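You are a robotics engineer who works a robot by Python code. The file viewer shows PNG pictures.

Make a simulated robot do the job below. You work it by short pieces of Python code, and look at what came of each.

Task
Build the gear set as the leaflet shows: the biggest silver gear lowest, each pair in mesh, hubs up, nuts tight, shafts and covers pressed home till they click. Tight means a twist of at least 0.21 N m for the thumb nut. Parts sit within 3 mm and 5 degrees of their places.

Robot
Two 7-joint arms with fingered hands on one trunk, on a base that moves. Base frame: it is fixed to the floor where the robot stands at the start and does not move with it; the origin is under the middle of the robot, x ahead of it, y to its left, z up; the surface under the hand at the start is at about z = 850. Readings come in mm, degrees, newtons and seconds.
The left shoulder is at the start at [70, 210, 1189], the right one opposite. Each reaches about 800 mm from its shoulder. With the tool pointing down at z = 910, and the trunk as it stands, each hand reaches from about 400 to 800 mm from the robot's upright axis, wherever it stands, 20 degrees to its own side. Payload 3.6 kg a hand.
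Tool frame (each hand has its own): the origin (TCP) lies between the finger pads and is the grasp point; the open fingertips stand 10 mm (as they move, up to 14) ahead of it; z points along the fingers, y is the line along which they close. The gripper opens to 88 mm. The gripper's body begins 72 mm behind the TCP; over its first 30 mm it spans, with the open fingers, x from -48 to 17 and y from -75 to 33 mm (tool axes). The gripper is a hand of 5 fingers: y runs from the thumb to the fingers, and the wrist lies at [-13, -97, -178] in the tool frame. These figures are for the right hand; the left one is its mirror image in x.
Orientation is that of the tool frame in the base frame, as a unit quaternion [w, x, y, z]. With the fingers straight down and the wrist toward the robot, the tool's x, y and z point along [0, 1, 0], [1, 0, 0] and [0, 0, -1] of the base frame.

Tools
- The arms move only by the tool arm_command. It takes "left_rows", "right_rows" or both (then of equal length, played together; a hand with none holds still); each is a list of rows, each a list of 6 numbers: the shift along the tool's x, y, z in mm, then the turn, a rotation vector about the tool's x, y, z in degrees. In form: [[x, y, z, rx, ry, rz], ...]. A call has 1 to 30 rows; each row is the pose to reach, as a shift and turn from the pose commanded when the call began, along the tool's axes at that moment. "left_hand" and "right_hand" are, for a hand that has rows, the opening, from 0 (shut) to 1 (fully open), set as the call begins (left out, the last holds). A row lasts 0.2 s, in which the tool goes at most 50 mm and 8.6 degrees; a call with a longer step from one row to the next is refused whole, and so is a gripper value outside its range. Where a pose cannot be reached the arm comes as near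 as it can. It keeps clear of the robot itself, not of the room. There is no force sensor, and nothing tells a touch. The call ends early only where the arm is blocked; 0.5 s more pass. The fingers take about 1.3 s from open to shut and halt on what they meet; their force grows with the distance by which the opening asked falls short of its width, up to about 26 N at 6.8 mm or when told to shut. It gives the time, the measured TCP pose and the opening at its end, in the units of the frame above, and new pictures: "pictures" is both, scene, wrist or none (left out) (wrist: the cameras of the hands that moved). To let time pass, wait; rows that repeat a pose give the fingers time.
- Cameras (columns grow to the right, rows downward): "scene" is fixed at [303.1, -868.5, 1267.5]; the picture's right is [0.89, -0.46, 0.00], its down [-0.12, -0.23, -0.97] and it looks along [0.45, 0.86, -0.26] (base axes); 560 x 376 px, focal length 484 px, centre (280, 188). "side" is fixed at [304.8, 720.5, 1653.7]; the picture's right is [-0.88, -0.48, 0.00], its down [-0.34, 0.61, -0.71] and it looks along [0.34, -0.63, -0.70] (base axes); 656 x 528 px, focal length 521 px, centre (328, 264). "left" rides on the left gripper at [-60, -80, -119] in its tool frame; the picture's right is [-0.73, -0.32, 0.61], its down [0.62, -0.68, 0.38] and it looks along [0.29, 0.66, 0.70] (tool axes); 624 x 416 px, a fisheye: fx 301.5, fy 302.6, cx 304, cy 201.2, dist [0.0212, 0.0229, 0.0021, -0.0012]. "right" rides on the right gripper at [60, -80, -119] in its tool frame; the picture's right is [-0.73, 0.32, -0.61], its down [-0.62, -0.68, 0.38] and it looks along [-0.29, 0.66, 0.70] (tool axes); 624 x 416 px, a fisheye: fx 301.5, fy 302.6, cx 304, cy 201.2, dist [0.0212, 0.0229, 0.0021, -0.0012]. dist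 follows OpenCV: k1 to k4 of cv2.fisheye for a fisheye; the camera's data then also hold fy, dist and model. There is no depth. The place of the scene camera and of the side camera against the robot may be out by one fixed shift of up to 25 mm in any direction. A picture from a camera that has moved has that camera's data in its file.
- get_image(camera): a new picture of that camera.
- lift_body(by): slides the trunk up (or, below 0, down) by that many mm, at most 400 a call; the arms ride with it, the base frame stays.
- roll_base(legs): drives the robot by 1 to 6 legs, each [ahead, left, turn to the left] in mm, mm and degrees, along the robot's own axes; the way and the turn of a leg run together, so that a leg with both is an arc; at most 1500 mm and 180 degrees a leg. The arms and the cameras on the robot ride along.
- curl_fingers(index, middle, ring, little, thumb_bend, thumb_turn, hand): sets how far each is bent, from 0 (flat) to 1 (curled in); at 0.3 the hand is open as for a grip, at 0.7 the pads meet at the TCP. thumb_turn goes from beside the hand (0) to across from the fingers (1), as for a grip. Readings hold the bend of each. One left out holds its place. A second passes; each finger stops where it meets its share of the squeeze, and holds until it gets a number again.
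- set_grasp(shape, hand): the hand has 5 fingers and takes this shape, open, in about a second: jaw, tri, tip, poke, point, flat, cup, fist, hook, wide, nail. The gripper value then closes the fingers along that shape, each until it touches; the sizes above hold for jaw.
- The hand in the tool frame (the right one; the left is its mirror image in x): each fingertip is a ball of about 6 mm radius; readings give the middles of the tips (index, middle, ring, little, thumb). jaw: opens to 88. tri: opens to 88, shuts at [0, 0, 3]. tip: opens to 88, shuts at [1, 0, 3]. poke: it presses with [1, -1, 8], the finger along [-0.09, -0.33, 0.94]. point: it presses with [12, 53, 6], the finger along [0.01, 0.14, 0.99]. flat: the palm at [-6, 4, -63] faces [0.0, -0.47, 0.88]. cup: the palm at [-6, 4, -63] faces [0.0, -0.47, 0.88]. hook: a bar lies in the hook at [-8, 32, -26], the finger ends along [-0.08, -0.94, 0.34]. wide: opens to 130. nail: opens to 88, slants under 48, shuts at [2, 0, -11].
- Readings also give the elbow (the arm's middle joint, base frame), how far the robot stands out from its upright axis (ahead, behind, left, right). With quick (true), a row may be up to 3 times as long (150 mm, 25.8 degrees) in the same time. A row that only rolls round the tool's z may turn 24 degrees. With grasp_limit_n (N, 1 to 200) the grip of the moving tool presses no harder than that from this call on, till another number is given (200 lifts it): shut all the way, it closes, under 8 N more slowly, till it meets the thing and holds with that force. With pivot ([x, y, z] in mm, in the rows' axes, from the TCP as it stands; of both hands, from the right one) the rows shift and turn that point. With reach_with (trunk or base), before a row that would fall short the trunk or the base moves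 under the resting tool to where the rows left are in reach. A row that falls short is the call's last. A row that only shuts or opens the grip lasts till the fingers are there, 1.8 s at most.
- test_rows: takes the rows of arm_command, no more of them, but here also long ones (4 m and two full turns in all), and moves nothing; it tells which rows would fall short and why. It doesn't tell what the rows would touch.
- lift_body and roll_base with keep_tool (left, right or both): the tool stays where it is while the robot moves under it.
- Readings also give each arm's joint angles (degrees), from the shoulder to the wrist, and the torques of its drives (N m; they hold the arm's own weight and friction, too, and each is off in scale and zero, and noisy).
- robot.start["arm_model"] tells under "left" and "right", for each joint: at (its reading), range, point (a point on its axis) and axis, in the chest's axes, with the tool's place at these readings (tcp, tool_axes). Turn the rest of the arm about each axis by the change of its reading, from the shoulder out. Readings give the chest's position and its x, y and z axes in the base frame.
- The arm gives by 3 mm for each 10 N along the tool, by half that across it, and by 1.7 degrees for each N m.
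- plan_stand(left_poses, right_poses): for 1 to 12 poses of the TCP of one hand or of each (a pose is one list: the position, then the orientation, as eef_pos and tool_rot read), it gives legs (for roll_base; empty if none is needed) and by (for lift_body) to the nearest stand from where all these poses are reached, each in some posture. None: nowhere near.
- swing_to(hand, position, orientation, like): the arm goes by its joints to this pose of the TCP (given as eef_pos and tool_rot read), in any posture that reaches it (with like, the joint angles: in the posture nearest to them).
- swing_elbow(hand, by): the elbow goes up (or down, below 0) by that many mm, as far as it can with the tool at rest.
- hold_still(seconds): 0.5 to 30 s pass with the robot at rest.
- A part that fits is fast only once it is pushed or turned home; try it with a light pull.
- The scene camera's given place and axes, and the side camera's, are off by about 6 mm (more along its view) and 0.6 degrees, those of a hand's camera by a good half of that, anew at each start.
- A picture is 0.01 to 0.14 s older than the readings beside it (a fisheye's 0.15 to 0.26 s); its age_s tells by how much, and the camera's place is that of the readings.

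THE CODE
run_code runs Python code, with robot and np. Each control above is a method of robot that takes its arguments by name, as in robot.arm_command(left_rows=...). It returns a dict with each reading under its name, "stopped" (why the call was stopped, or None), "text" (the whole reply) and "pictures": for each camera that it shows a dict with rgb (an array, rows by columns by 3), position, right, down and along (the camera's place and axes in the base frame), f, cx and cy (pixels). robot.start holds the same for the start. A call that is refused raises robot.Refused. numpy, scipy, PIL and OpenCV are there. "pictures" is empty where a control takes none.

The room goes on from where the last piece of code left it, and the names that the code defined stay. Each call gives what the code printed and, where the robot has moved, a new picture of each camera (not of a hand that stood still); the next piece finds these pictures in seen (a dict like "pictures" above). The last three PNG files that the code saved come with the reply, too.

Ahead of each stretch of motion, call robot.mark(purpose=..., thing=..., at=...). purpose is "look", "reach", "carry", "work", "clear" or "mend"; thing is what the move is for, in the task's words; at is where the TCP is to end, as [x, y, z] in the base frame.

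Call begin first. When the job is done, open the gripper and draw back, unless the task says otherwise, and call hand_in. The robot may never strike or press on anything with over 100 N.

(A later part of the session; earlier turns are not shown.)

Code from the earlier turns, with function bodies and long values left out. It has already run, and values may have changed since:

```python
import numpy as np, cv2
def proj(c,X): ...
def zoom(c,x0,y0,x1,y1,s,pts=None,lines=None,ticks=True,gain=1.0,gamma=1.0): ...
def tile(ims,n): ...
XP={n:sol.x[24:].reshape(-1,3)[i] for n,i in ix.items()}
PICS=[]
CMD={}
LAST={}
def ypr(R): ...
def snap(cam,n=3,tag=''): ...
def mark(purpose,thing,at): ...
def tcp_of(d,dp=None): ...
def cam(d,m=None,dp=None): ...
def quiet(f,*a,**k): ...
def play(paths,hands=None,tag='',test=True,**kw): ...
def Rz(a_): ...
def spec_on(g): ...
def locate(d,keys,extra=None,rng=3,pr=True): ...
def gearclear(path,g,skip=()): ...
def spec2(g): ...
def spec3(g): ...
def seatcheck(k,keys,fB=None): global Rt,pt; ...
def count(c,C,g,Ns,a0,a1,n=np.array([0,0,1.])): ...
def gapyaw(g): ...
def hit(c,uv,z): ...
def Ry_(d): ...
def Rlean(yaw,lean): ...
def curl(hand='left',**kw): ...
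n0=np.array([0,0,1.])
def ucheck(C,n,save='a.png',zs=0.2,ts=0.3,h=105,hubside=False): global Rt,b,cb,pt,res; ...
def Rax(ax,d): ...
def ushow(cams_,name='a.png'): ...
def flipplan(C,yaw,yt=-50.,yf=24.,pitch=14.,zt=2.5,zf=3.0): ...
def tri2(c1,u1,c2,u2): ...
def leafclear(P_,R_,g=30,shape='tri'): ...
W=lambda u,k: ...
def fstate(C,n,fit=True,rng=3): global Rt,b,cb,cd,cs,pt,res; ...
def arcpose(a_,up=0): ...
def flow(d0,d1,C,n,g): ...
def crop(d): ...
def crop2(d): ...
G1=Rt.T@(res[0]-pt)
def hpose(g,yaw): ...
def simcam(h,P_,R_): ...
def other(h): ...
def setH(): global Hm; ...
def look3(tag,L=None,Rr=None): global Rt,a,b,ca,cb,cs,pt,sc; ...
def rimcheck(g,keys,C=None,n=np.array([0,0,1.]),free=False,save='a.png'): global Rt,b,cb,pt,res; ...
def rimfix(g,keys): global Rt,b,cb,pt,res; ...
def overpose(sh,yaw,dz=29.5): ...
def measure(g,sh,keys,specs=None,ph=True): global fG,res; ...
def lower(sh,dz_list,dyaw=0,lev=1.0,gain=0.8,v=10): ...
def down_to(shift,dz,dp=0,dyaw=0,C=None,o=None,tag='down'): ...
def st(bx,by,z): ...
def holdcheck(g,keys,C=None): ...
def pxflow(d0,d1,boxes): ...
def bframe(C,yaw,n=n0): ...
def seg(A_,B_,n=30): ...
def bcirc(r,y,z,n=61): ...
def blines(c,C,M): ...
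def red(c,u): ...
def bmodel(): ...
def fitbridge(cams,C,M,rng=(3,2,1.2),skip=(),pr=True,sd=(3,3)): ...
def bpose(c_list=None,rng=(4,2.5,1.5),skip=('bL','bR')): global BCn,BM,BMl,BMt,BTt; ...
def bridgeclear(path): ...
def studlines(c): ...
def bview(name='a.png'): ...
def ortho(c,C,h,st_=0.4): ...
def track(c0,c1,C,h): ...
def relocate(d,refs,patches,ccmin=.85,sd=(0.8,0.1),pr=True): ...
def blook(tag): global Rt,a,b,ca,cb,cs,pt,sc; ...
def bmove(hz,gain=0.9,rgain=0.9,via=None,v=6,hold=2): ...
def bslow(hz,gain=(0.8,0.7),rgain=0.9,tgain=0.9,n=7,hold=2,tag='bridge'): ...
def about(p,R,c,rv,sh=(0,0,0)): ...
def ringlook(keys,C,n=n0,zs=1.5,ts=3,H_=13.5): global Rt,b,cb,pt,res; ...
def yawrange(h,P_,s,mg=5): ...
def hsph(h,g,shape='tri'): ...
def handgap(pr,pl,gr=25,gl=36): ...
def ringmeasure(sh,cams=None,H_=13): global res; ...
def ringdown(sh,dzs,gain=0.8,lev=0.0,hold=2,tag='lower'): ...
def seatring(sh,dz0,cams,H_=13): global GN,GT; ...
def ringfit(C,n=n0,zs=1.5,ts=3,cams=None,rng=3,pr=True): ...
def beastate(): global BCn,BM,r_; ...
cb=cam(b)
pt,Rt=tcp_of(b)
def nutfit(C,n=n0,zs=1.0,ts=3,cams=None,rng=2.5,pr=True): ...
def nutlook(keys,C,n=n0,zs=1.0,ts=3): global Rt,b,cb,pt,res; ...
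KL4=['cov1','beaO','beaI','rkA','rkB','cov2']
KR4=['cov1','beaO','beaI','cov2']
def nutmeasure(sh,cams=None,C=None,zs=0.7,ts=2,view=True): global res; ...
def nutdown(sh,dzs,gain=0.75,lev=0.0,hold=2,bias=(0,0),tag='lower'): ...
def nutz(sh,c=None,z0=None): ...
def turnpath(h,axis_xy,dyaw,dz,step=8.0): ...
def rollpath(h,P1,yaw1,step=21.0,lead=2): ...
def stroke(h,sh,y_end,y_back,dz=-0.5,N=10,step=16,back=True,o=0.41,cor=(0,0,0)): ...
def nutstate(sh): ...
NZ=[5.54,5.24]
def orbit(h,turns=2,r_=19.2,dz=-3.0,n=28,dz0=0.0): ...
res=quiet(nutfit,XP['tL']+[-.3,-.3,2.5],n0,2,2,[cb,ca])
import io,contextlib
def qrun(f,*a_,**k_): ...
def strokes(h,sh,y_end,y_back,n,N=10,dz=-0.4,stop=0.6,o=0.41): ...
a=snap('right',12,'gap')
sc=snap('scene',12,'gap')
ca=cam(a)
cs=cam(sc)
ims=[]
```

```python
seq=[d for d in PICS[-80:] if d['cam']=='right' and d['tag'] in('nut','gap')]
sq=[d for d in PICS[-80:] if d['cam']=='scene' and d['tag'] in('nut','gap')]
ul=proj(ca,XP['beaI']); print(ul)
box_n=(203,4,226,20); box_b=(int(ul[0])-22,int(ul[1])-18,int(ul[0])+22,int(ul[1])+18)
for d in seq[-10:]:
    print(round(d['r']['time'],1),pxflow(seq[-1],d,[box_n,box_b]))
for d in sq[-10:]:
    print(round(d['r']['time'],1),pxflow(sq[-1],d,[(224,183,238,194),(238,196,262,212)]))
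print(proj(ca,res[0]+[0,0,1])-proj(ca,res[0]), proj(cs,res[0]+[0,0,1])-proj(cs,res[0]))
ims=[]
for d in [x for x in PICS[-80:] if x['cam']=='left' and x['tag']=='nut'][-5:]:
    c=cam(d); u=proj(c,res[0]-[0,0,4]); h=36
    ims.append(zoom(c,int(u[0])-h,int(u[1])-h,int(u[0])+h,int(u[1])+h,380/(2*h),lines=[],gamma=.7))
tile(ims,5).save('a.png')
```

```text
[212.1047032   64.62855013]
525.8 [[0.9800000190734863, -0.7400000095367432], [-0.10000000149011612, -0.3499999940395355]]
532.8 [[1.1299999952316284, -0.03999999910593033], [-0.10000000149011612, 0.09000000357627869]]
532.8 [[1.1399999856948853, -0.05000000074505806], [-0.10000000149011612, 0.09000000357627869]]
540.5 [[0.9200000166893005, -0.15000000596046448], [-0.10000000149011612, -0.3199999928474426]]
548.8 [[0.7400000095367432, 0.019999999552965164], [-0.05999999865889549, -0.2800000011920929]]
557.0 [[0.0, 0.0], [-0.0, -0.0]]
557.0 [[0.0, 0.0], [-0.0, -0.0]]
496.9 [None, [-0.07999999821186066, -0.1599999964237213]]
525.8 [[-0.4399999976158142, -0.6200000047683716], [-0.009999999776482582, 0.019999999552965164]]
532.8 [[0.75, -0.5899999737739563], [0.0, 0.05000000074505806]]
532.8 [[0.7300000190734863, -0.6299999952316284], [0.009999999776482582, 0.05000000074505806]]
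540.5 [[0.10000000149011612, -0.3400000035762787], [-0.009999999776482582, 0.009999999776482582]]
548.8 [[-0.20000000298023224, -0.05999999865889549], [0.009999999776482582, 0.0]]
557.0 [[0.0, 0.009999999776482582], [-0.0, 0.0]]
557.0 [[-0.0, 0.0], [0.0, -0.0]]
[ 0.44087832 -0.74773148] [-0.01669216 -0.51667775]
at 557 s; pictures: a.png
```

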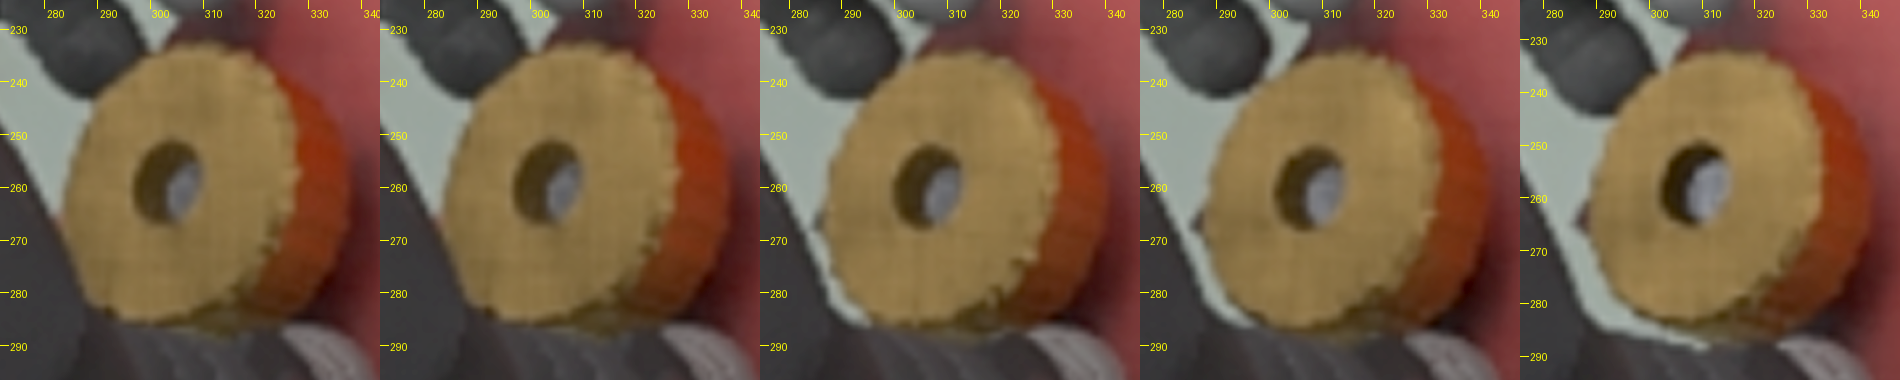

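```python
def stroke2(h,sh,y_end,y_back,dz=-0.35,N=18,o=0.41,cor=(0,0,0),back=True):
    global G0,G1
    p0,R0=CMD[h]; p1=p0+np.array(cor)
    play({h:[(p1,R0)]*3},{h:0.0},'close',grasp_limit_n=N)
    G0=snap(h,6,'g0')
    y0=ypr(R0)[0]; d=y_end-y0; n=int(np.ceil(abs(d)/8.4))+1
    w=np.r_[0.5,np.ones(n-2),0.5]; s_=np.cumsum(w)/w.sum()
    play({h:[(p1+[0,0,dz*min(1,2*s)],Rz(d*s)@R0) for s in s_]},None,'screw')
    G1=snap(h,6,'g1')
    if back: backswing(h,y_back,o)
def backswing(h,y_back,o=0.41):
    p2,R2=CMD[h]; path=rollpath(h,p2,y_back,lead=2)
    play({h:path+[path[-1]]},{h:o},'back')
def gview():
    ims=[]
    for d in (G0,G1):
        c=cam(d); p_,R_=tcp_of(d); u=proj(c,p_); h=48
        ims.append(zoom(c,int(u[0])-h,int(u[1])-h,int(u[0])+h,int(u[1])+h,900/(2*h),lines=[],gamma=.8))
    tile(ims,2).save('b.png')
stroke2('left','L',-116,-21,N=18,cor=(0,-0.3,0))
nutstate('L'); gview()
print(G0['r']['left_fingertips'],G1['r']['left_fingertips'])
```

```text
left t=558.7 pos [ 634.9  -53.  1017. ] ypr [-21.19  -0.03   0.25] gap 19.4 | meas-cmd [ 1.9 -0.8 -0. ] rot [-0.11  0.29 -0.19]
   q [80.5, 26.9, -105.1, 112.1, 36.5, -65.1, 80.4] tq [12.66, -0.91, 6.49, 1.71, -0.52, -0.05, 0.04] stopped None
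   meas-true [ -83.7 -123.5  162.1]
left t=562.0 pos [ 633.1  -53.9 1018.7] ypr [-116.13    0.23   -0.52] gap 18.6 | meas-cmd [ 0.1 -1.7  2. ] rot [-0.24  0.11 -0.13]
   q [81.2, 23.5, -101.7, 81.0, 121.0, -56.8, -72.8] tq [14.68, -0.91, 6.71, 0.13, 0.0, 0.36, -0.07] stopped None
   meas-true [ -85.5 -124.5  164.1]
left t=565.3 pos [ 633.3  -54.  1018.7] ypr [-20.94  -0.1    0.35] gap 37.6 | meas-cmd [ 0.3 -1.8  2. ] rot [-0.02  0.35  0.06]
   q [81.6, 26.5, -106.4, 112.0, 36.7, -64.5, 81.6] tq [11.56, -1.4, 6.25, 1.5, -0.41, -0.08, 0.05] stopped None
   meas-true [ -85.3 -124.6  164.1]
locate right ['cov1', 'beaO', 'beaI', 'cov2'] dp [-0.3  -0.52 -0.82  0.02  0.   -0.02] max res px 0.4 tcp [ 659.14 -306.04 1062.47] [5.484e+01 2.000e-02 1.000e-02]
locate left ['cov1', 'beaO', 'beaI', 'rkA', 'rkB'] dp [-0.32 -1.05 -0.14 -0.04 -0.11 -0.38] max res px 0.41 tcp [ 632.99  -54.81 1018.04] [-21.38   0.06   0.25]
part [ 633.1   -53.71 1020.95] tilt [-0.22  0.55] inliers [66, 36, 28, 64, 37, 33] bias [-0.02 -0.52 -0.35 -0.21 -0.32 -0.48]
top [-0.57 -0.41  3.55] bottom [ -0.51  -0.56 -12.45] tilt [-0.22  0.55] in tool [ 1.08 -0.3  -2.9 ] resid [ 0.3 -1.8  2. ]
heights [5.54, 5.24, 4.77, 4.71, 4.71, 4.3, 4.09, 4.03, 3.47]
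[[-8.3, 14.0, 3.0], [7.5, 13.9, 3.2], [21.0, -5.5, -51.4], [30.5, -6.5, -56.0], [0.5, -18.7, 1.9]] [[-7.7, 14.7, 2.6], [7.3, 13.8, 2.5], [21.4, -4.2, -55.5], [31.7, -6.0, -58.6], [-1.7, -19.2, 1.8]]
at 565 s; pictures: scene, side, a.png, b.png
```

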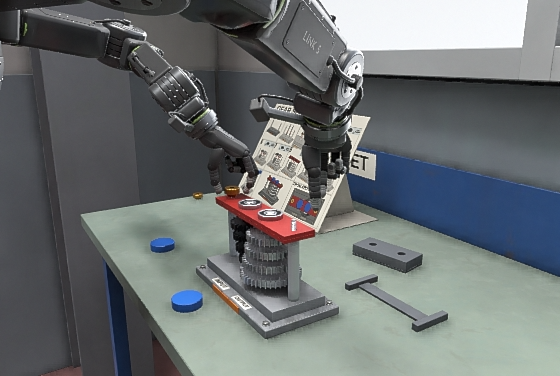

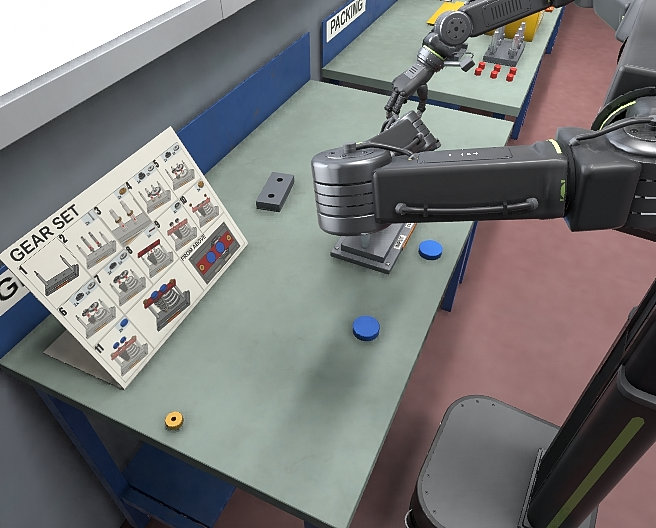

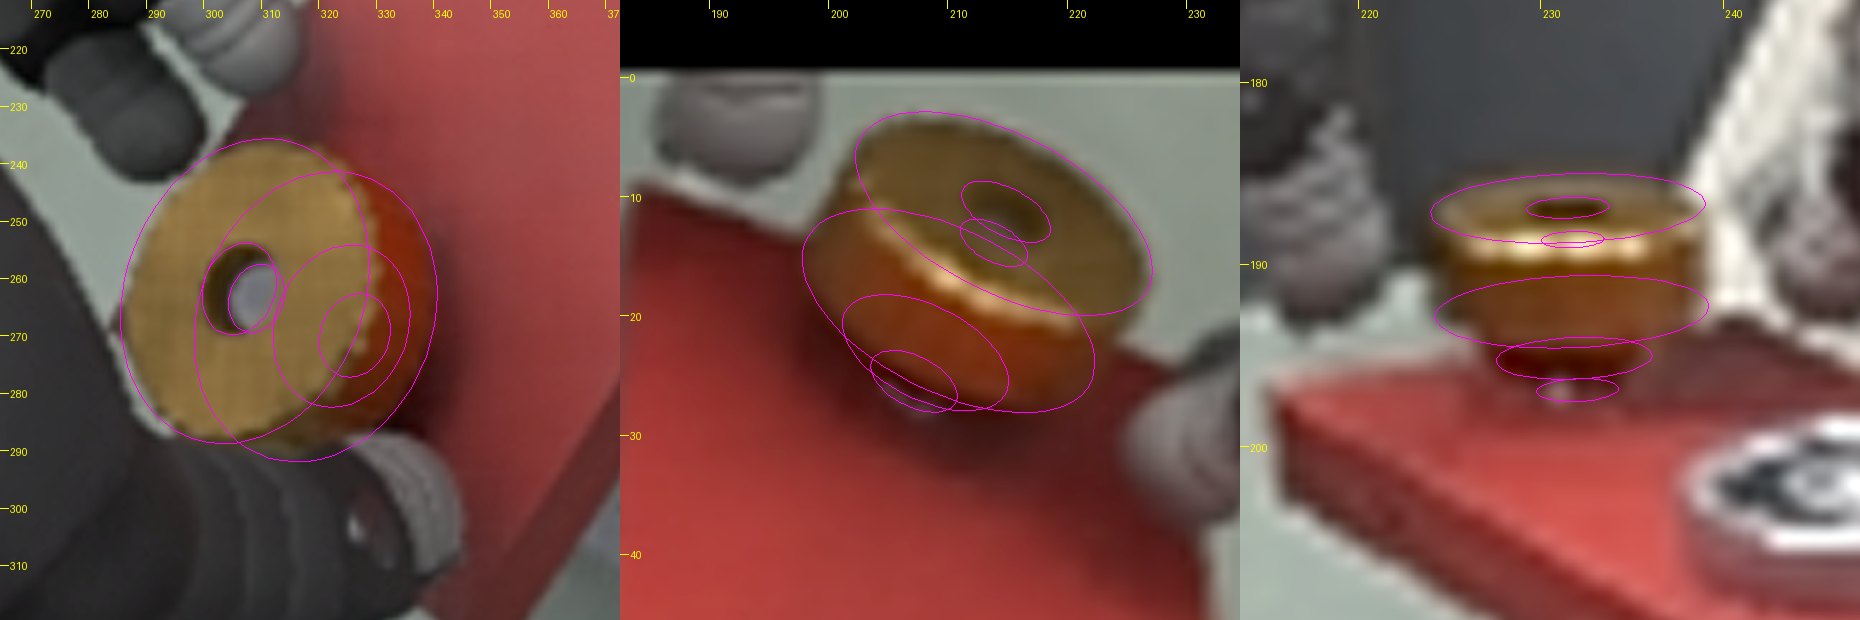

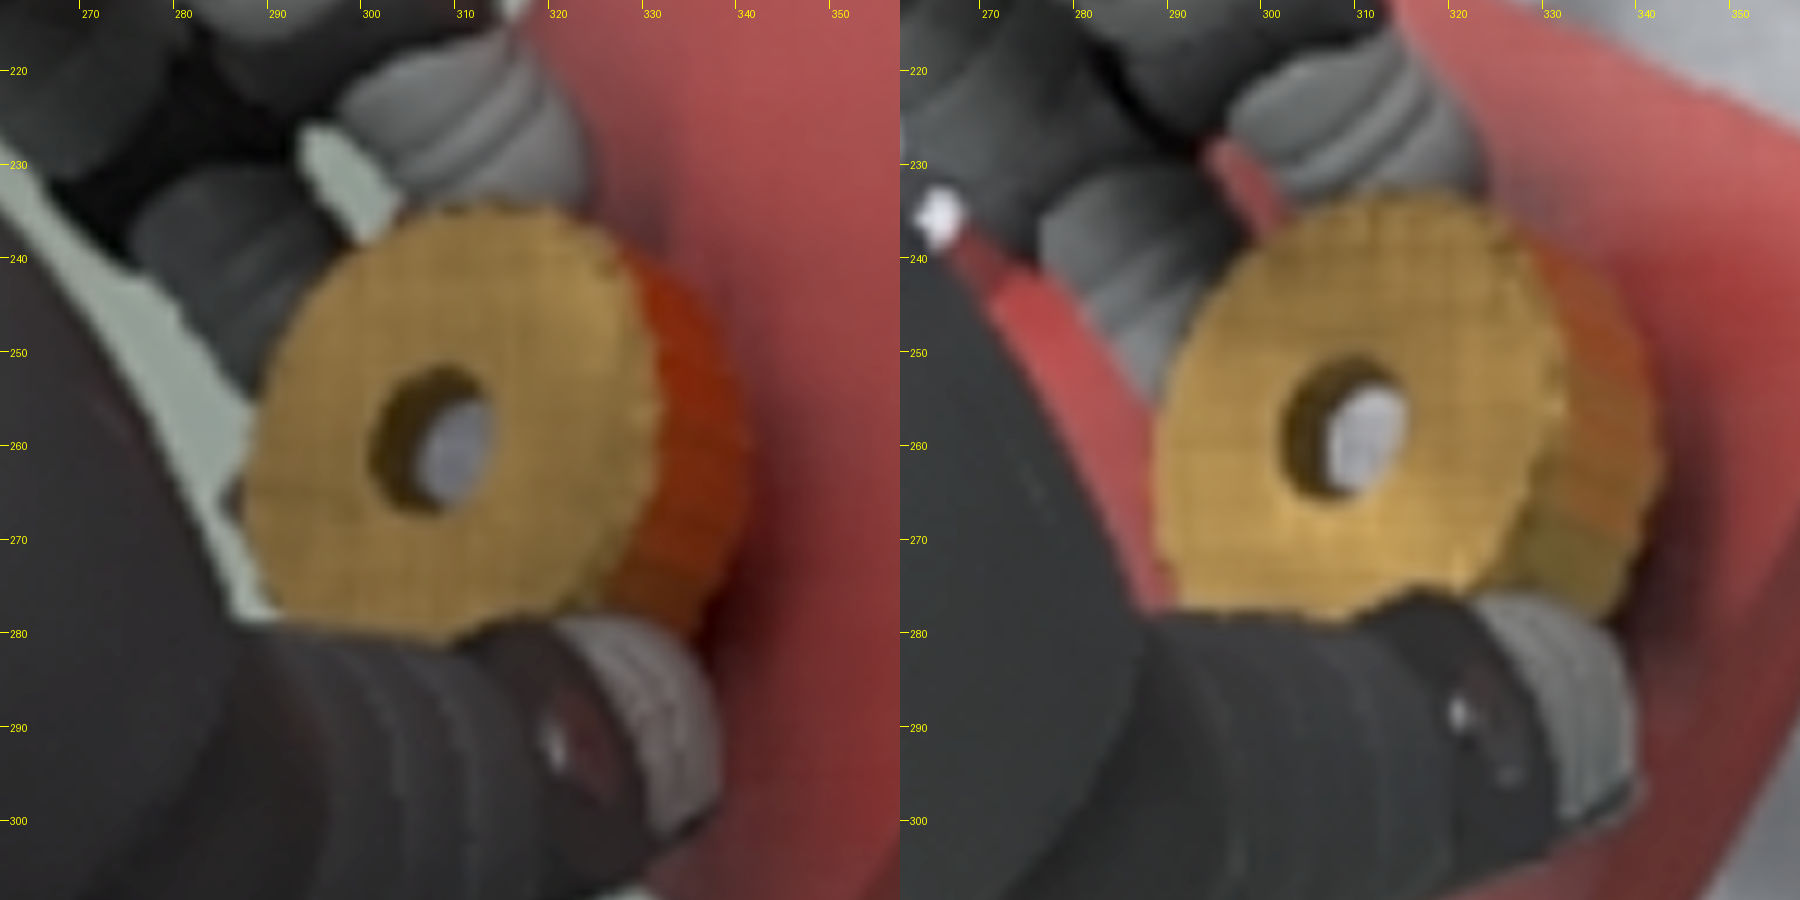

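```python
def strokes(h,sh,y_end,y_back,n,N=14,dz=-0.35,stop=0.6,o=0.41):
    for i in range(n):
        d_=res[0]-pt; cor=np.zeros(3); cor[2]=0.5*(d_[2]-3.0)*(abs(d_[2]-3.0)>0.8)
        _,t1=qrun(stroke2,h,sh,y_end,y_back,dz=dz,N=N,cor=cor,o=o)
        _,t2=qrun(nutstate,sh)
        L_=[l for l in t1.split('\n') if 'gap' in l]
        print(L_[0][:140]); print(L_[1][:140]); print([l for l in t1.split('\n') if 'stopped' in l][1])
        print([l for l in t2.split('\n') if l.startswith('top')][0], NZ[-1], 'cor',cor.round(1))
        if t1.count('stopped None')<3: print(t1); break
        if (len(NZ)>2 and NZ[-3]-NZ[-1]<0.2) or NZ[-1]<stop: break
strokes('left','L',-116,-21,5)
print(NZ)
```

```text
left t=567.2 pos [ 633.4  -54.3 1018.4] ypr [-21.28  -0.1    0.35] gap 22.9 | meas-cmd [ 0.4 -2.1  1.7] rot [-0.02  0.36 -0.28]
left t=570.4 pos [ 633.6  -53.4 1017.3] ypr [-115.91    0.32   -0.66] gap 20.0 | meas-cmd [ 0.6 -1.2  1. ] rot [-0.38  0.03  0.1 ]
   q [81.5, 23.6, -102.0, 81.2, 121.4, -56.5, -73.0] tq [14.64, -0.35, 6.89, -0.59, -0.16, 0.57, -0.14] stopped None
top [-0.52 -0.59  3.44] bottom [ -0.69  -0.69 -12.56] tilt [0.59 0.37] in tool [ 0.34 -0.13 -3.51] resid [ 0.2 -0.6  0.1] 3.39 cor [ 0.  0. -0.]
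left t=575.5 pos [ 632.9  -52.8 1015.9] ypr [-21.03   0.09   0.48] gap 19.2 | meas-cmd [-0.1 -0.6 -0.4] rot [ 0.11  0.17 -0.03]
left t=578.7 pos [ 633.7  -52.4 1014.9] ypr [-116.02    0.12   -0.5 ] gap 19.8 | meas-cmd [ 0.7 -0.2 -1.1] rot [-0.21  0.22 -0.02]
   q [82.0, 23.6, -102.4, 81.3, 122.0, -56.4, -73.0] tq [14.8, -1.83, 7.74, 0.34, 0.43, 0.73, -0.11] stopped None
top [-0.77 -0.34  3.01] bottom [ -0.75  -0.58 -12.99] tilt [-0.07  0.87] in tool [ 0.89  0.38 -3.4 ] resid [-0.6 -1.   1.3] 3.04 cor [0. 0. 0.]
left t=583.9 pos [ 632.3  -53.6 1016.9] ypr [-21.1    0.12   0.22] gap 18.3 | meas-cmd [-0.7 -1.4  0.9] rot [-0.14  0.13 -0.1 ]
left t=587.1 pos [ 632.9  -52.7 1015.4] ypr [-116.02    0.17   -0.27] gap 19.0 | meas-cmd [-0.1 -0.5 -0.2] rot [ 0.01  0.17 -0.02]
   q [81.2, 23.4, -102.0, 80.7, 121.2, -56.8, -73.1] tq [15.52, -1.36, 8.07, -0.35, 0.11, 1.12, -0.2] stopped None
top [-0.7  -0.37  2.66] bottom [ -0.53  -0.5  -13.34] tilt [-0.62  0.48] in tool [-0.11 -0.35 -2.85] resid [ 1.2 -0.3  2.3] 2.77 cor [0. 0. 0.]
left t=592.2 pos [ 634.1  -52.9 1017.7] ypr [-21.03   0.09   0.06] gap 20.6 | meas-cmd [ 1.1 -0.7  2.1] rot [-0.3   0.16 -0.03]
left t=595.4 pos [ 633.8  -54.  1015.6] ypr [-116.02    0.32   -0.66] gap 20.6 | meas-cmd [ 0.8 -1.8  0.3] rot [-0.38  0.03 -0.02]
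   q [81.6, 23.5, -102.3, 80.9, 122.0, -56.3, -73.6] tq [13.68, -1.62, 6.72, 0.29, 0.19, 0.54, -0.13] stopped None
top [-0.53 -0.45  2.15] bottom [ -0.37  -0.34 -13.85] tilt [-0.58 -0.41] in tool [ 1.   -0.48 -3.56] resid [ 1.1 -2.2  0.2] 2.24 cor [ 0.  0. -0.]
left t=600.3 pos [ 633.6  -54.3 1015.1] ypr [-20.94   0.22   0.29] gap 19.3 | meas-cmd [ 0.6 -2.1 -0.2] rot [-0.08  0.04  0.06]
left t=603.6 pos [ 634.3  -52.8 1015.5] ypr [-115.88    0.37   -0.44] gap 20.0 | meas-cmd [ 1.3 -0.6  0.6] rot [-0.15 -0.02  0.12]
   q [81.9, 23.4, -103.1, 81.0, 122.2, -56.0, -73.6] tq [15.02, -0.45, 7.51, -0.4, 0.08, 0.64, -0.15] stopped None
top [-0.51 -0.29  1.78] bottom [ -0.43  -0.41 -14.22] tilt [-0.27  0.44] in tool [ 0.37 -0.07 -3.14] resid [ 2.  -0.5  1.7] 2.07 cor [0. 0. 0.]
[5.54, 5.24, 4.77, 4.71, 4.71, 4.3, 4.09, 4.03, 3.47, 3.39, 3.04, 2.77, 2.24, 2.07]
at 607 s; pictures: scene, side, a.png
```

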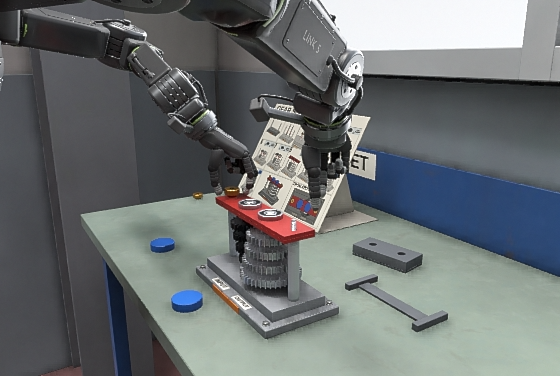

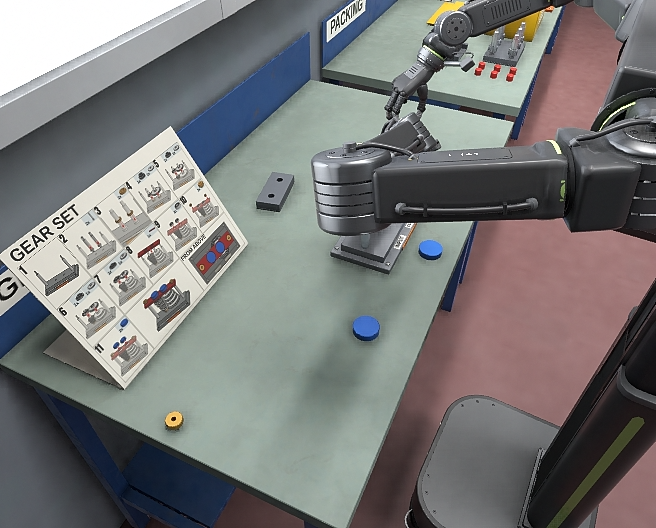

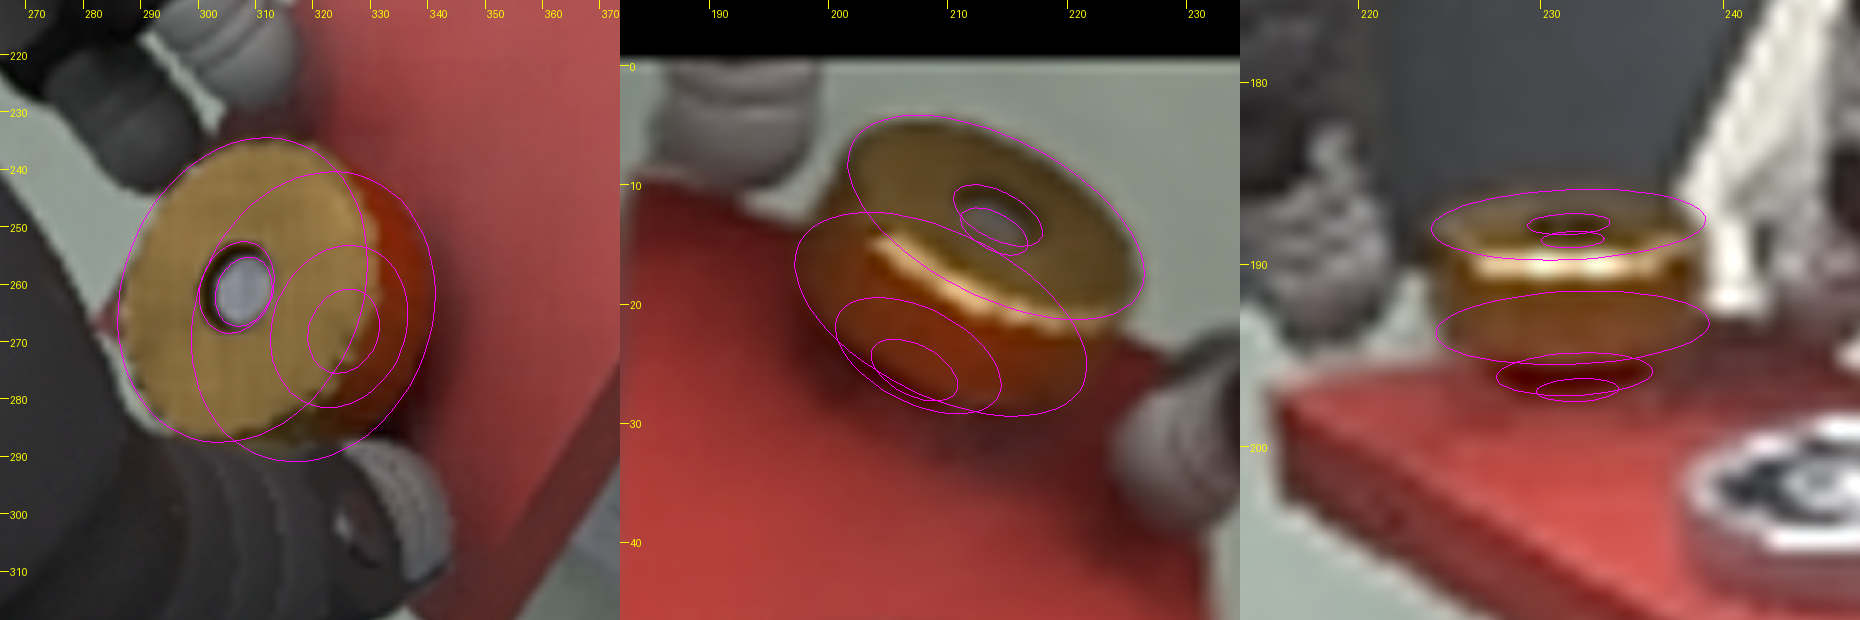

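```python
def nutstate(sh):
    look3('nut',L=KL4,Rr=KR4)
    nutmeasure(sh,[cb,ca],C=res[0],zs=2); NZ.append(round(float(res[0][2]-1017.4),2)); print('heights',NZ)
NZ[-3:]=[2.66,2.15,1.78]
strokes('left','L',-116,-21,4,stop=0.3)
print(NZ)
```

```text
left t=608.6 pos [ 635.4  -53.  1016.4] ypr [-20.78   0.35   0.1 ] gap 18.2 | meas-cmd [ 2.4 -0.8  1.5] rot [-0.27 -0.09  0.22]
left t=611.8 pos [ 633.6  -53.  1014.4] ypr [-1.1577e+02  1.0000e-01 -6.1000e-01] gap 18.8 | meas-cmd [ 0.6 -0.8 -0.2] rot [-0.33  0.25  0.2
   q [81.7, 23.5, -102.4, 81.1, 121.9, -56.3, -73.0] tq [14.83, -1.4, 7.39, 0.13, 0.29, 0.51, -0.09] stopped None
top [-0.63 -0.31  1.41] bottom [ -0.43  -0.23 -14.59] tilt [-0.7  -0.29] in tool [-0.44 -0.68 -3.61] resid [ 1.6 -0.6  0.1] 1.41 cor [0. 0. 0.]
left t=616.7 pos [ 634.6  -53.3 1014.7] ypr [-21.03   0.19   0.13] gap 18.8 | meas-cmd [ 1.6 -1.1  0.1] rot [-0.24  0.07 -0.03]
left t=619.9 pos [ 631.7  -53.2 1015.7] ypr [-1.1577e+02 -2.0000e-02 -5.8000e-01] gap 18.0 | meas-cmd [-1.3 -1.   1.5] rot [-0.3   0.36  0.2
   q [81.1, 23.5, -102.3, 80.8, 121.5, -56.2, -73.4] tq [14.75, -0.32, 7.01, -0.26, 0.06, 0.2, -0.08] stopped None
top [-0.76 -0.44  1.26] bottom [ -0.43  -0.39 -14.73] tilt [-1.15 -0.16] in tool [-0.32 -0.44 -3.01] resid [ 0.7 -0.4  1.1] 1.26 cor [0. 0. 0.]
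left t=624.9 pos [ 633.3  -52.6 1014.9] ypr [-21.03   0.19   0.13] gap 20.4 | meas-cmd [ 0.3 -0.4  0.7] rot [-0.24  0.07 -0.03]
left t=628.1 pos [ 632.5  -53.2 1014.6] ypr [-116.13    0.28   -0.3 ] gap 20.6 | meas-cmd [-0.5 -1.   0.7] rot [-0.01  0.06 -0.13]
   q [81.3, 23.4, -102.5, 80.8, 121.4, -56.3, -73.4] tq [13.77, -1.37, 6.46, 1.06, 0.36, -0.09, -0.01] stopped None
top [-0.75 -0.55  1.16] bottom [ -0.29  -0.26 -14.83] tilt [-1.62 -1.02] in tool [-0.47  0.11 -3.64] resid [-0.8 -1.3  0.8] 1.15 cor [0. 0. 0.]
left t=633.2 pos [ 633.8  -53.8 1014.6] ypr [-21.03   0.25   0.45] gap 21.6 | meas-cmd [ 0.8 -1.6  0.7] rot [ 0.08  0.01 -0.03]
left t=636.4 pos [ 633.4  -52.2 1015.1] ypr [-115.88    0.12   -0.5 ] gap 19.3 | meas-cmd [ 0.4 -0.   1.6] rot [-0.21  0.22  0.12]
   q [80.9, 23.5, -101.8, 80.8, 121.2, -56.7, -73.1] tq [14.5, -0.76, 7.03, -0.22, 0.06, 0.52, -0.12] stopped None
top [-0.48 -0.3   0.58] bottom [ -0.35  -0.37 -15.42] tilt [-0.48  0.24] in tool [ 0.78  0.55 -2.8 ] resid [0.7 0.1 1.7] 0.57 cor [0. 0. 0.]
[5.54, 5.24, 4.77, 4.71, 4.71, 4.3, 4.09, 4.03, 3.47, 3.39, 3.04, 2.66, 2.15, 1.78, 1.41, 1.26, 1.15, 0.57]
at 640 s; pictures: scene, side, a.png
```

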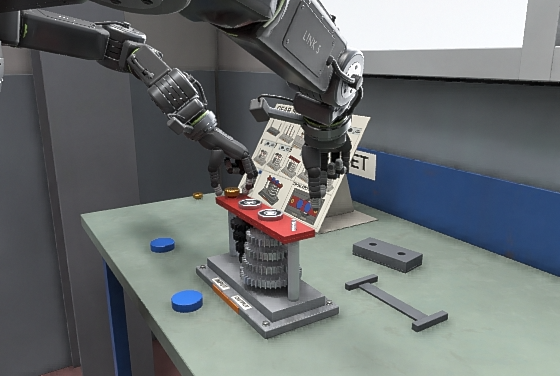

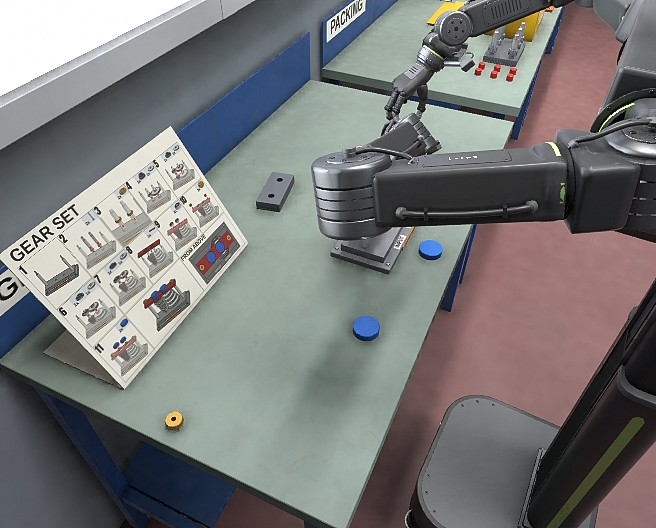

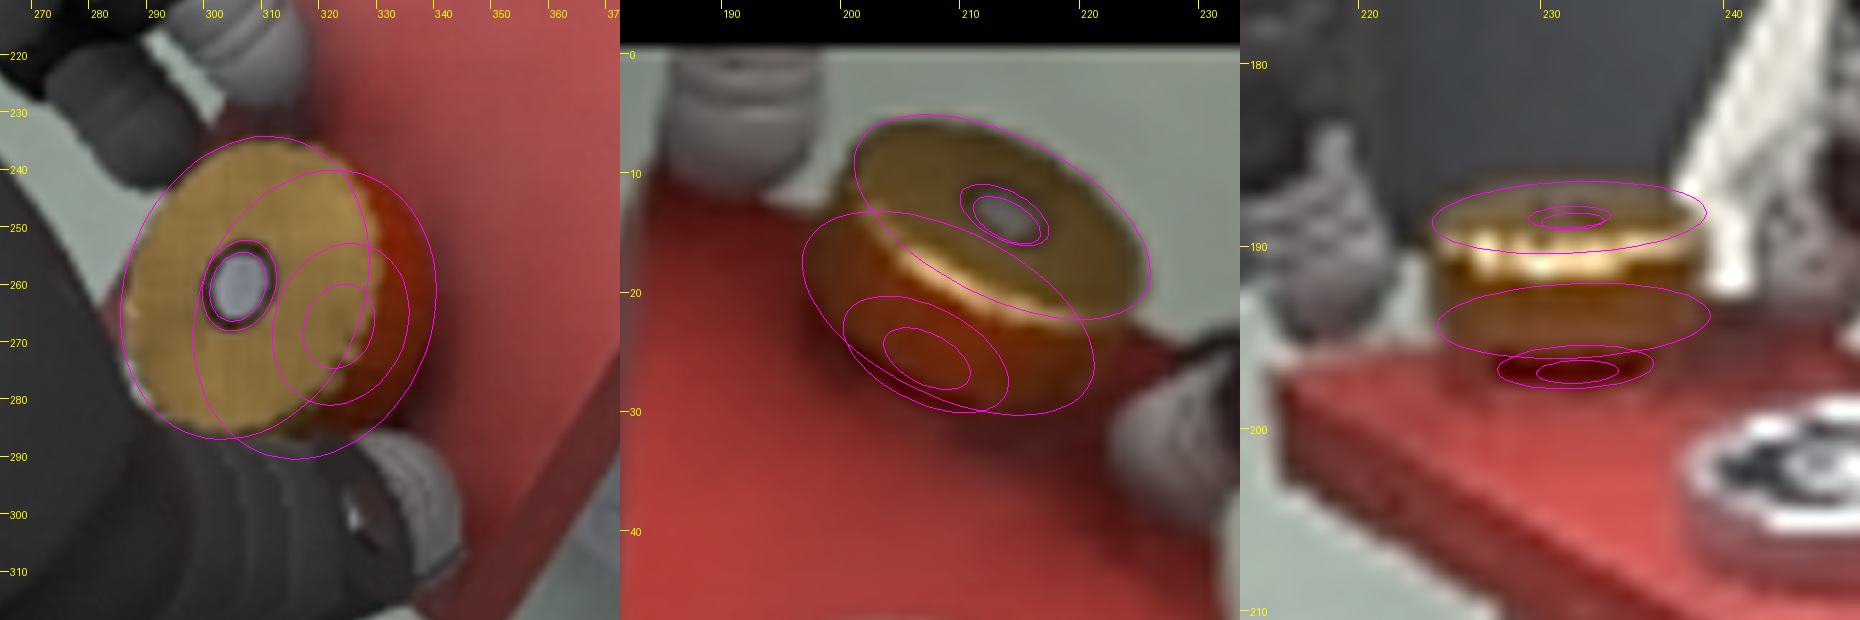

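```python
from scipy.ndimage import map_coordinates,gaussian_filter
def topmap(d,C,keys=None,S=0.25,rad=15):
    c=cam(d); r_=quiet(nutfit,C,n0,1.0,1.0,[c],2.5,False); C=r_[0]
    g=np.arange(-rad,rad+1e-6,S); X_,Y_=np.meshgrid(g,g); P_=C+np.stack([X_,Y_,0*X_],-1).reshape(-1,3)
    u=proj(c,P_); im=np.array(d['rgb'],float)[...,:2].mean(2)
    return map_coordinates(im,[u[:,1],u[:,0]],order=3).reshape(X_.shape),C
Ln=[x for x in PICS if x['cam']=='left' and x['tag']=='nut'][-5:]
from PIL import Image
outs=[];maps=[]
for d,z in zip(Ln,NZ[-5:]):
    m,C=topmap(d,np.r_[633.15,-53.7,1017.4+z]); g=np.arange(-15,15.01,.25); rr=np.hypot(*np.meshgrid(g,g)); M=((rr>5.2)&(rr<12.6)).astype(float)
    lo=gaussian_filter(m*M,6)/np.maximum(gaussian_filter(M,6),1e-3); hp=(m/lo-1)*M; maps.append(hp)
    outs.append(np.clip(128+hp*2500,0,255))
Image.fromarray(np.hstack(outs).astype(np.uint8)).resize((121*5*3,121*3),Image.BICUBIC).save('a.png')
from scipy.ndimage import rotate
def rotcorr(A_,B_):
    an_=np.arange(-180,180,2.0); cc=[(rotate(A_,-t,reshape=False,order=1)*B_).sum()/np.sqrt((A_**2).sum()*(B_**2).sum()) for t in an_]
    cc=np.array(cc); i=[k for k in np.argsort(-cc) if cc[k]>=cc[k-1] and cc[k]>=cc[(k+1)%len(cc)]][:4]
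    return [(float(an_[k]),round(float(cc[k]),2)) for k in i]
for i in range(4): print(rotcorr(maps[i],maps[i+1]))
```

```text
code327:12: RuntimeWarning: divide by zero encountered in divide
  lo=gaussian_filter(m*M,6)/np.maximum(gaussian_filter(M,6),1e-3); hp=(m/lo-1)*M; maps.append(hp)
code327:12: RuntimeWarning: invalid value encountered in multiply
  lo=gaussian_filter(m*M,6)/np.maximum(gaussian_filter(M,6),1e-3); hp=(m/lo-1)*M; maps.append(hp)
code327:14: RuntimeWarning: invalid value encountered in cast
  Image.fromarray(np.hstack(outs).astype(np.uint8)).resize((121*5*3,121*3),Image.BICUBIC).save('a.png')
[]
[]
[]
[]
at 640 s; pictures: a.png
```

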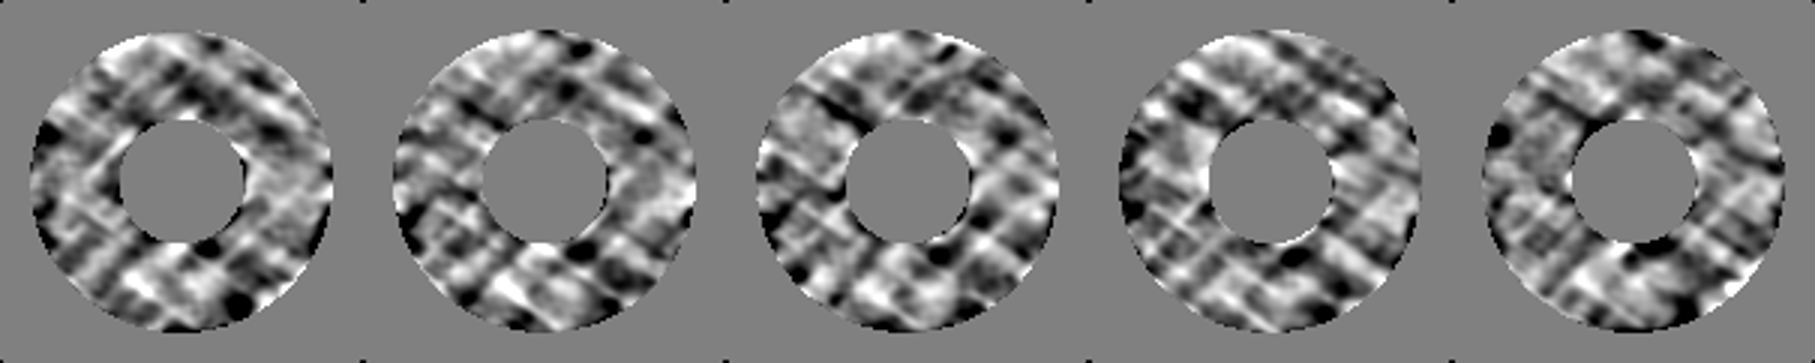

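```python
def knurl(d,C,ms=range(10,40),ret=False):
    c=cam(d); C=quiet(nutfit,C,n0,1.0,0.5,[c],2.5,False)[0]
    th=np.radians(np.arange(0,360,1.0)); im=np.array(d['rgb'],float).mean(2); rows=[]
    for r_,dz in[(12.0,0),(12.5,0),(13,0),(13.5,0),(14,0),(14.5,0),(15,0),(14,-1),(14,-2),(14,-3),(14,-4),(14,-5),(14,-6),(14,-7),(14,-8),(14,-9),(14,-10),(14,-11),(14,-12)]:
        u=proj(c,C+np.stack([r_*np.cos(th),r_*np.sin(th),dz+0*th],1)); rows.append(map_coordinates(im,[u[:,1],u[:,0]],order=3))
    rows=np.array(rows); hp=rows-gaussian_filter(rows,(0,7),mode='wrap')
    return hp
outs=[]; HP=[]
Ln=[x for x in PICS if x['cam']=='left' and x['tag']=='nut'][-9:]
for d,z in zip(Ln,NZ[-9:]):
    hp=knurl(d,np.r_[633.15,-53.7,1017.4+z]); HP.append(hp); outs.append(np.clip(128+hp*10,0,255)); outs.append(np.zeros((1,360)))
Image.fromarray(np.vstack(outs).astype(np.uint8)).resize((360*5,20*9*5),Image.BICUBIC).save('a.png')
th=np.radians(np.arange(360))
P_=np.array([[np.abs((hp[2:5].mean(0)*np.exp(-1j*m*th)).sum()) for m in range(10,40)] for hp in HP]).mean(0); print(dict(zip(range(10,40),P_.round())))
```

```text
{10: np.float64(246.0), 11: np.float64(191.0), 12: np.float64(204.0), 13: np.float64(174.0), 14: np.float64(239.0), 15: np.float64(135.0), 16: np.float64(199.0), 17: np.float64(224.0), 18: np.float64(227.0), 19: np.float64(193.0), 20: np.float64(265.0), 21: np.float64(207.0), 22: np.float64(419.0), 23: np.float64(239.0), 24: np.float64(421.0), 25: np.float64(214.0), 26: np.float64(184.0), 27: np.float64(190.0), 28: np.float64(204.0), 29: np.float64(128.0), 30: np.float64(154.0), 31: np.float64(95.0), 32: np.float64(142.0), 33: np.float64(109.0), 34: np.float64(142.0), 35: np.float64(74.0), 36: np.float64(96.0), 37: np.float64(95.0), 38: np.float64(88.0), 39: np.float64(70.0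)}
at 640 s; pictures: a.png
```

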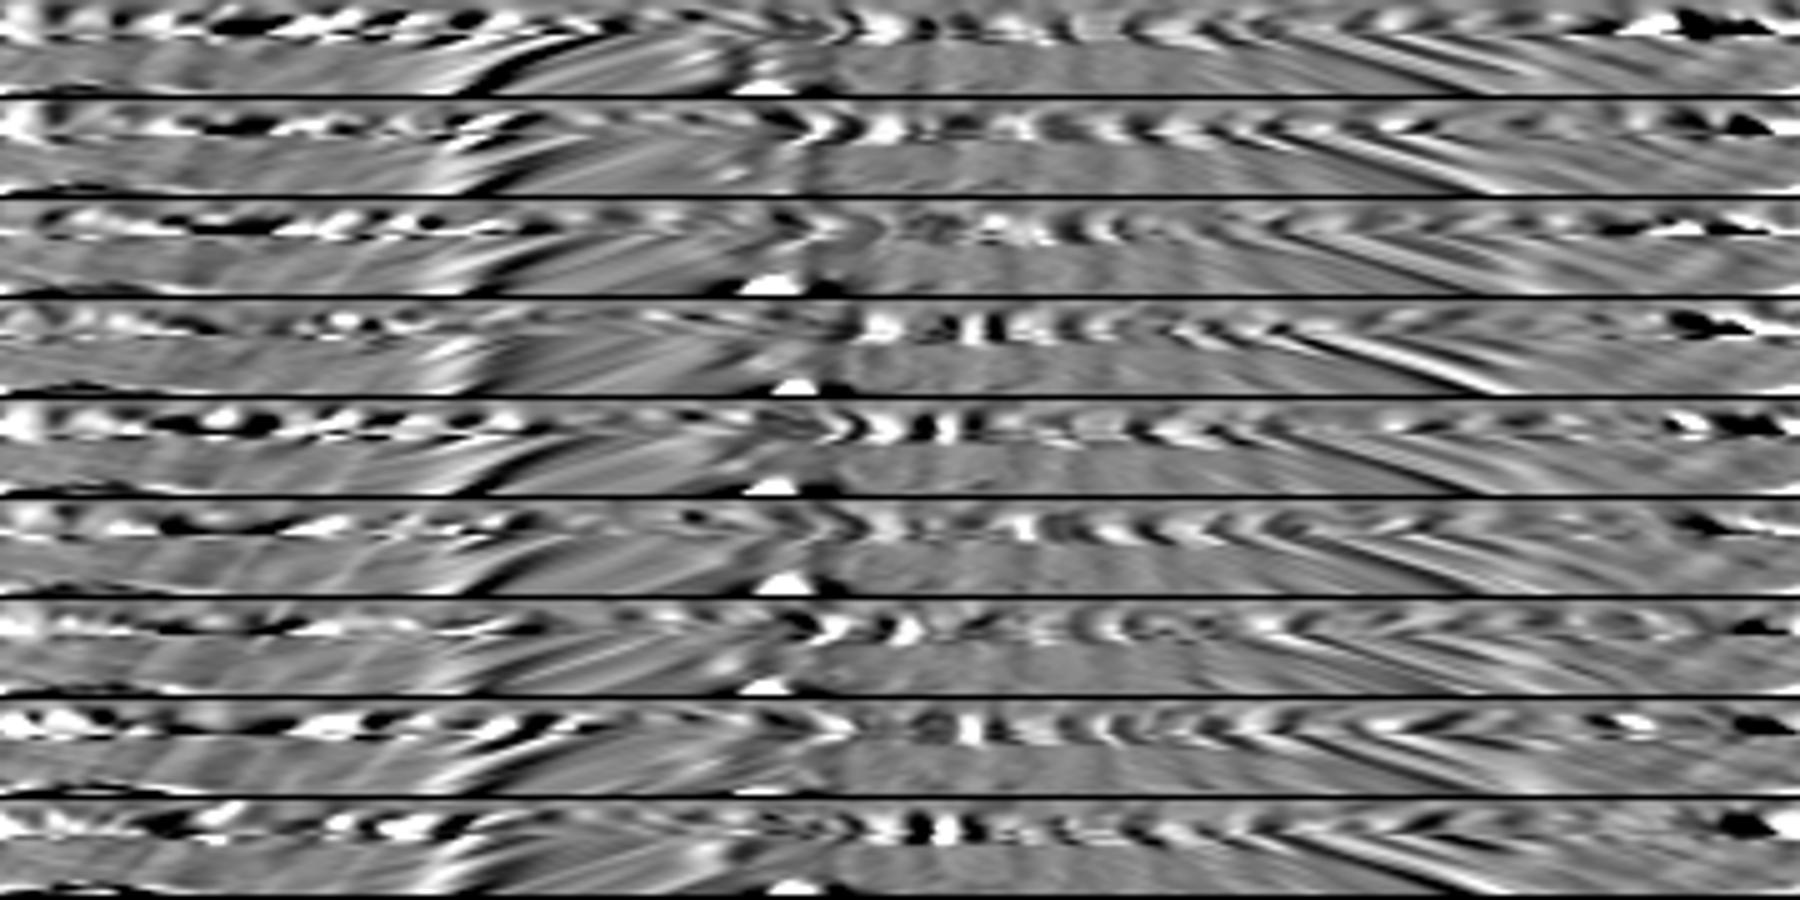

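```python
GL=[]
def glint(sh,tag=''):
    d=snap('scene',8,'gl'); c=cam(d); u=proj(c,np.r_[XP['t'+sh][:2],1013]); x,y=int(u[0]),int(u[1])
    A_=np.array(d['rgb'],float).mean(2)[y-5:y+6,x-7:x+7]; GL.append((A_,c,(x,y)))
    if len(GL)>1 and GL[-2][2]==GL[-1][2]: 
        B_=GL[-2][0]; print('glint change rms',np.sqrt((((A_-A_.mean())-(B_-B_.mean()))**2).mean()).round(1))
def glview(n=4):
    tile([zoom(c,x-11,y-11,x+11,y+11,20,lines=[],gamma=.8) for _,c,(x,y) in GL[-n:]],n).save('b.png')
glint('L'); glint('L')
for N_ in (20,24):
    stroke2('left','L',-116,-21,N=N_,dz=-0.3)
    print(G0['r']['left_fingertips'][:2],G0['r']['left_fingertips'][4],'|',G1['r']['left_fingertips'][:2],G1['r']['left_fingertips'][4])
    qrun(nutstate,'L'); print(NZ[-3:]); glint('L')
glview()
```

```text
glint change rms 0.4
left t=641.5 pos [ 633.6  -52.1 1014.8] ypr [-21.19   0.28   0.19] gap 17.2 | meas-cmd [0.6 0.1 1.3] rot [-0.17 -0.03 -0.19]
   q [80.9, 26.7, -106.0, 112.2, 35.9, -64.9, 81.4] tq [12.64, -0.94, 6.83, 1.29, -0.74, 0.19, 0.01] stopped None
   meas-true [ -84.8 -122.8  163.4]
left t=644.8 pos [ 632.8  -52.9 1013.9] ypr [-1.1588e+02 -2.0000e-02 -5.8000e-01] gap 16.7 | meas-cmd [-0.2 -0.7  0.7] rot [-0.3   0.36  0.12]
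   q [81.0, 23.4, -101.9, 80.6, 121.4, -56.7, -73.3] tq [14.03, -1.93, 7.05, 0.74, 0.32, 0.4, -0.19] stopped None
   meas-true [ -85.6 -123.6  162.8]
left t=648.0 pos [ 633.   -52.9 1013.9] ypr [-21.35   0.15   0.38] gap 34.3 | meas-cmd [-0.  -0.7  0.7] rot [ 0.02  0.1  -0.35]
   q [80.7, 26.8, -105.6, 112.0, 36.3, -64.8, 80.8] tq [11.48, -1.3, 6.34, 1.36, -0.42, -0.05, 0.05] stopped None
   meas-true [ -85.4 -123.6  162.8]
[[-8.3, 14.5, 3.4], [6.8, 16.0, 3.3]] [-0.1, -18.4, 3.7] | [[-7.3, 16.0, 4.0], [8.7, 13.9, 3.5]] [-2.9, -17.5, 2.7]
[1.15, 0.57, 0.35]
glint change rms 22.0
left t=649.9 pos [ 632.7  -52.8 1013.7] ypr [-21.19   0.06   0.32] gap 16.7 | meas-cmd [-0.3 -0.6  0.5] rot [-0.05  0.2  -0.19]
   q [80.7, 26.8, -105.5, 112.0, 36.3, -64.9, 80.8] tq [12.88, -1.26, 6.78, 1.36, -0.78, 0.08, 0.0] stopped None
   meas-true [ -85.7 -123.5  162.6]
left t=653.2 pos [ 627.9  -57.  1012.7] ypr [-1.1613e+02 -2.0000e-02 -5.8000e-01] gap 7.5 | meas-cmd [-5.1 -4.8 -0.2] rot [-0.3   0.36 -0.13]
   q [80.7, 23.2, -102.2, 80.8, 121.5, -56.2, -73.4] tq [18.75, 5.59, 7.23, -4.8, -1.82, 0.69, -0.31] stopped None
   meas-true [ -90.5 -127.7  161.9]
left t=657.0 pos [ 633.3  -53.5 1013.7] ypr [-20.94   0.35   0.1 ] gap 37.0 | meas-cmd [ 0.3 -1.3  0.8] rot [-0.27 -0.09  0.06]
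   q [81.3, 26.4, -106.9, 111.9, 35.7, -64.2, 82.3] tq [11.59, -1.24, 6.43, 1.54, -0.4, -0.04, 0.06] stopped None
   meas-true [ -85.1 -124.2  162.9]
[[-8.3, 13.8, 3.7], [7.0, 14.4, 3.1]] [-0.1, -18.5, 3.1] | [[-7.5, 7.4, 3.0], [5.1, 10.0, 1.9]] [-14.1, 7.2, -6.4]
[0.57, 0.35, 0.49]
glint change rms 13.5
at 657 s; pictures: scene, side, a.png, b.png
```

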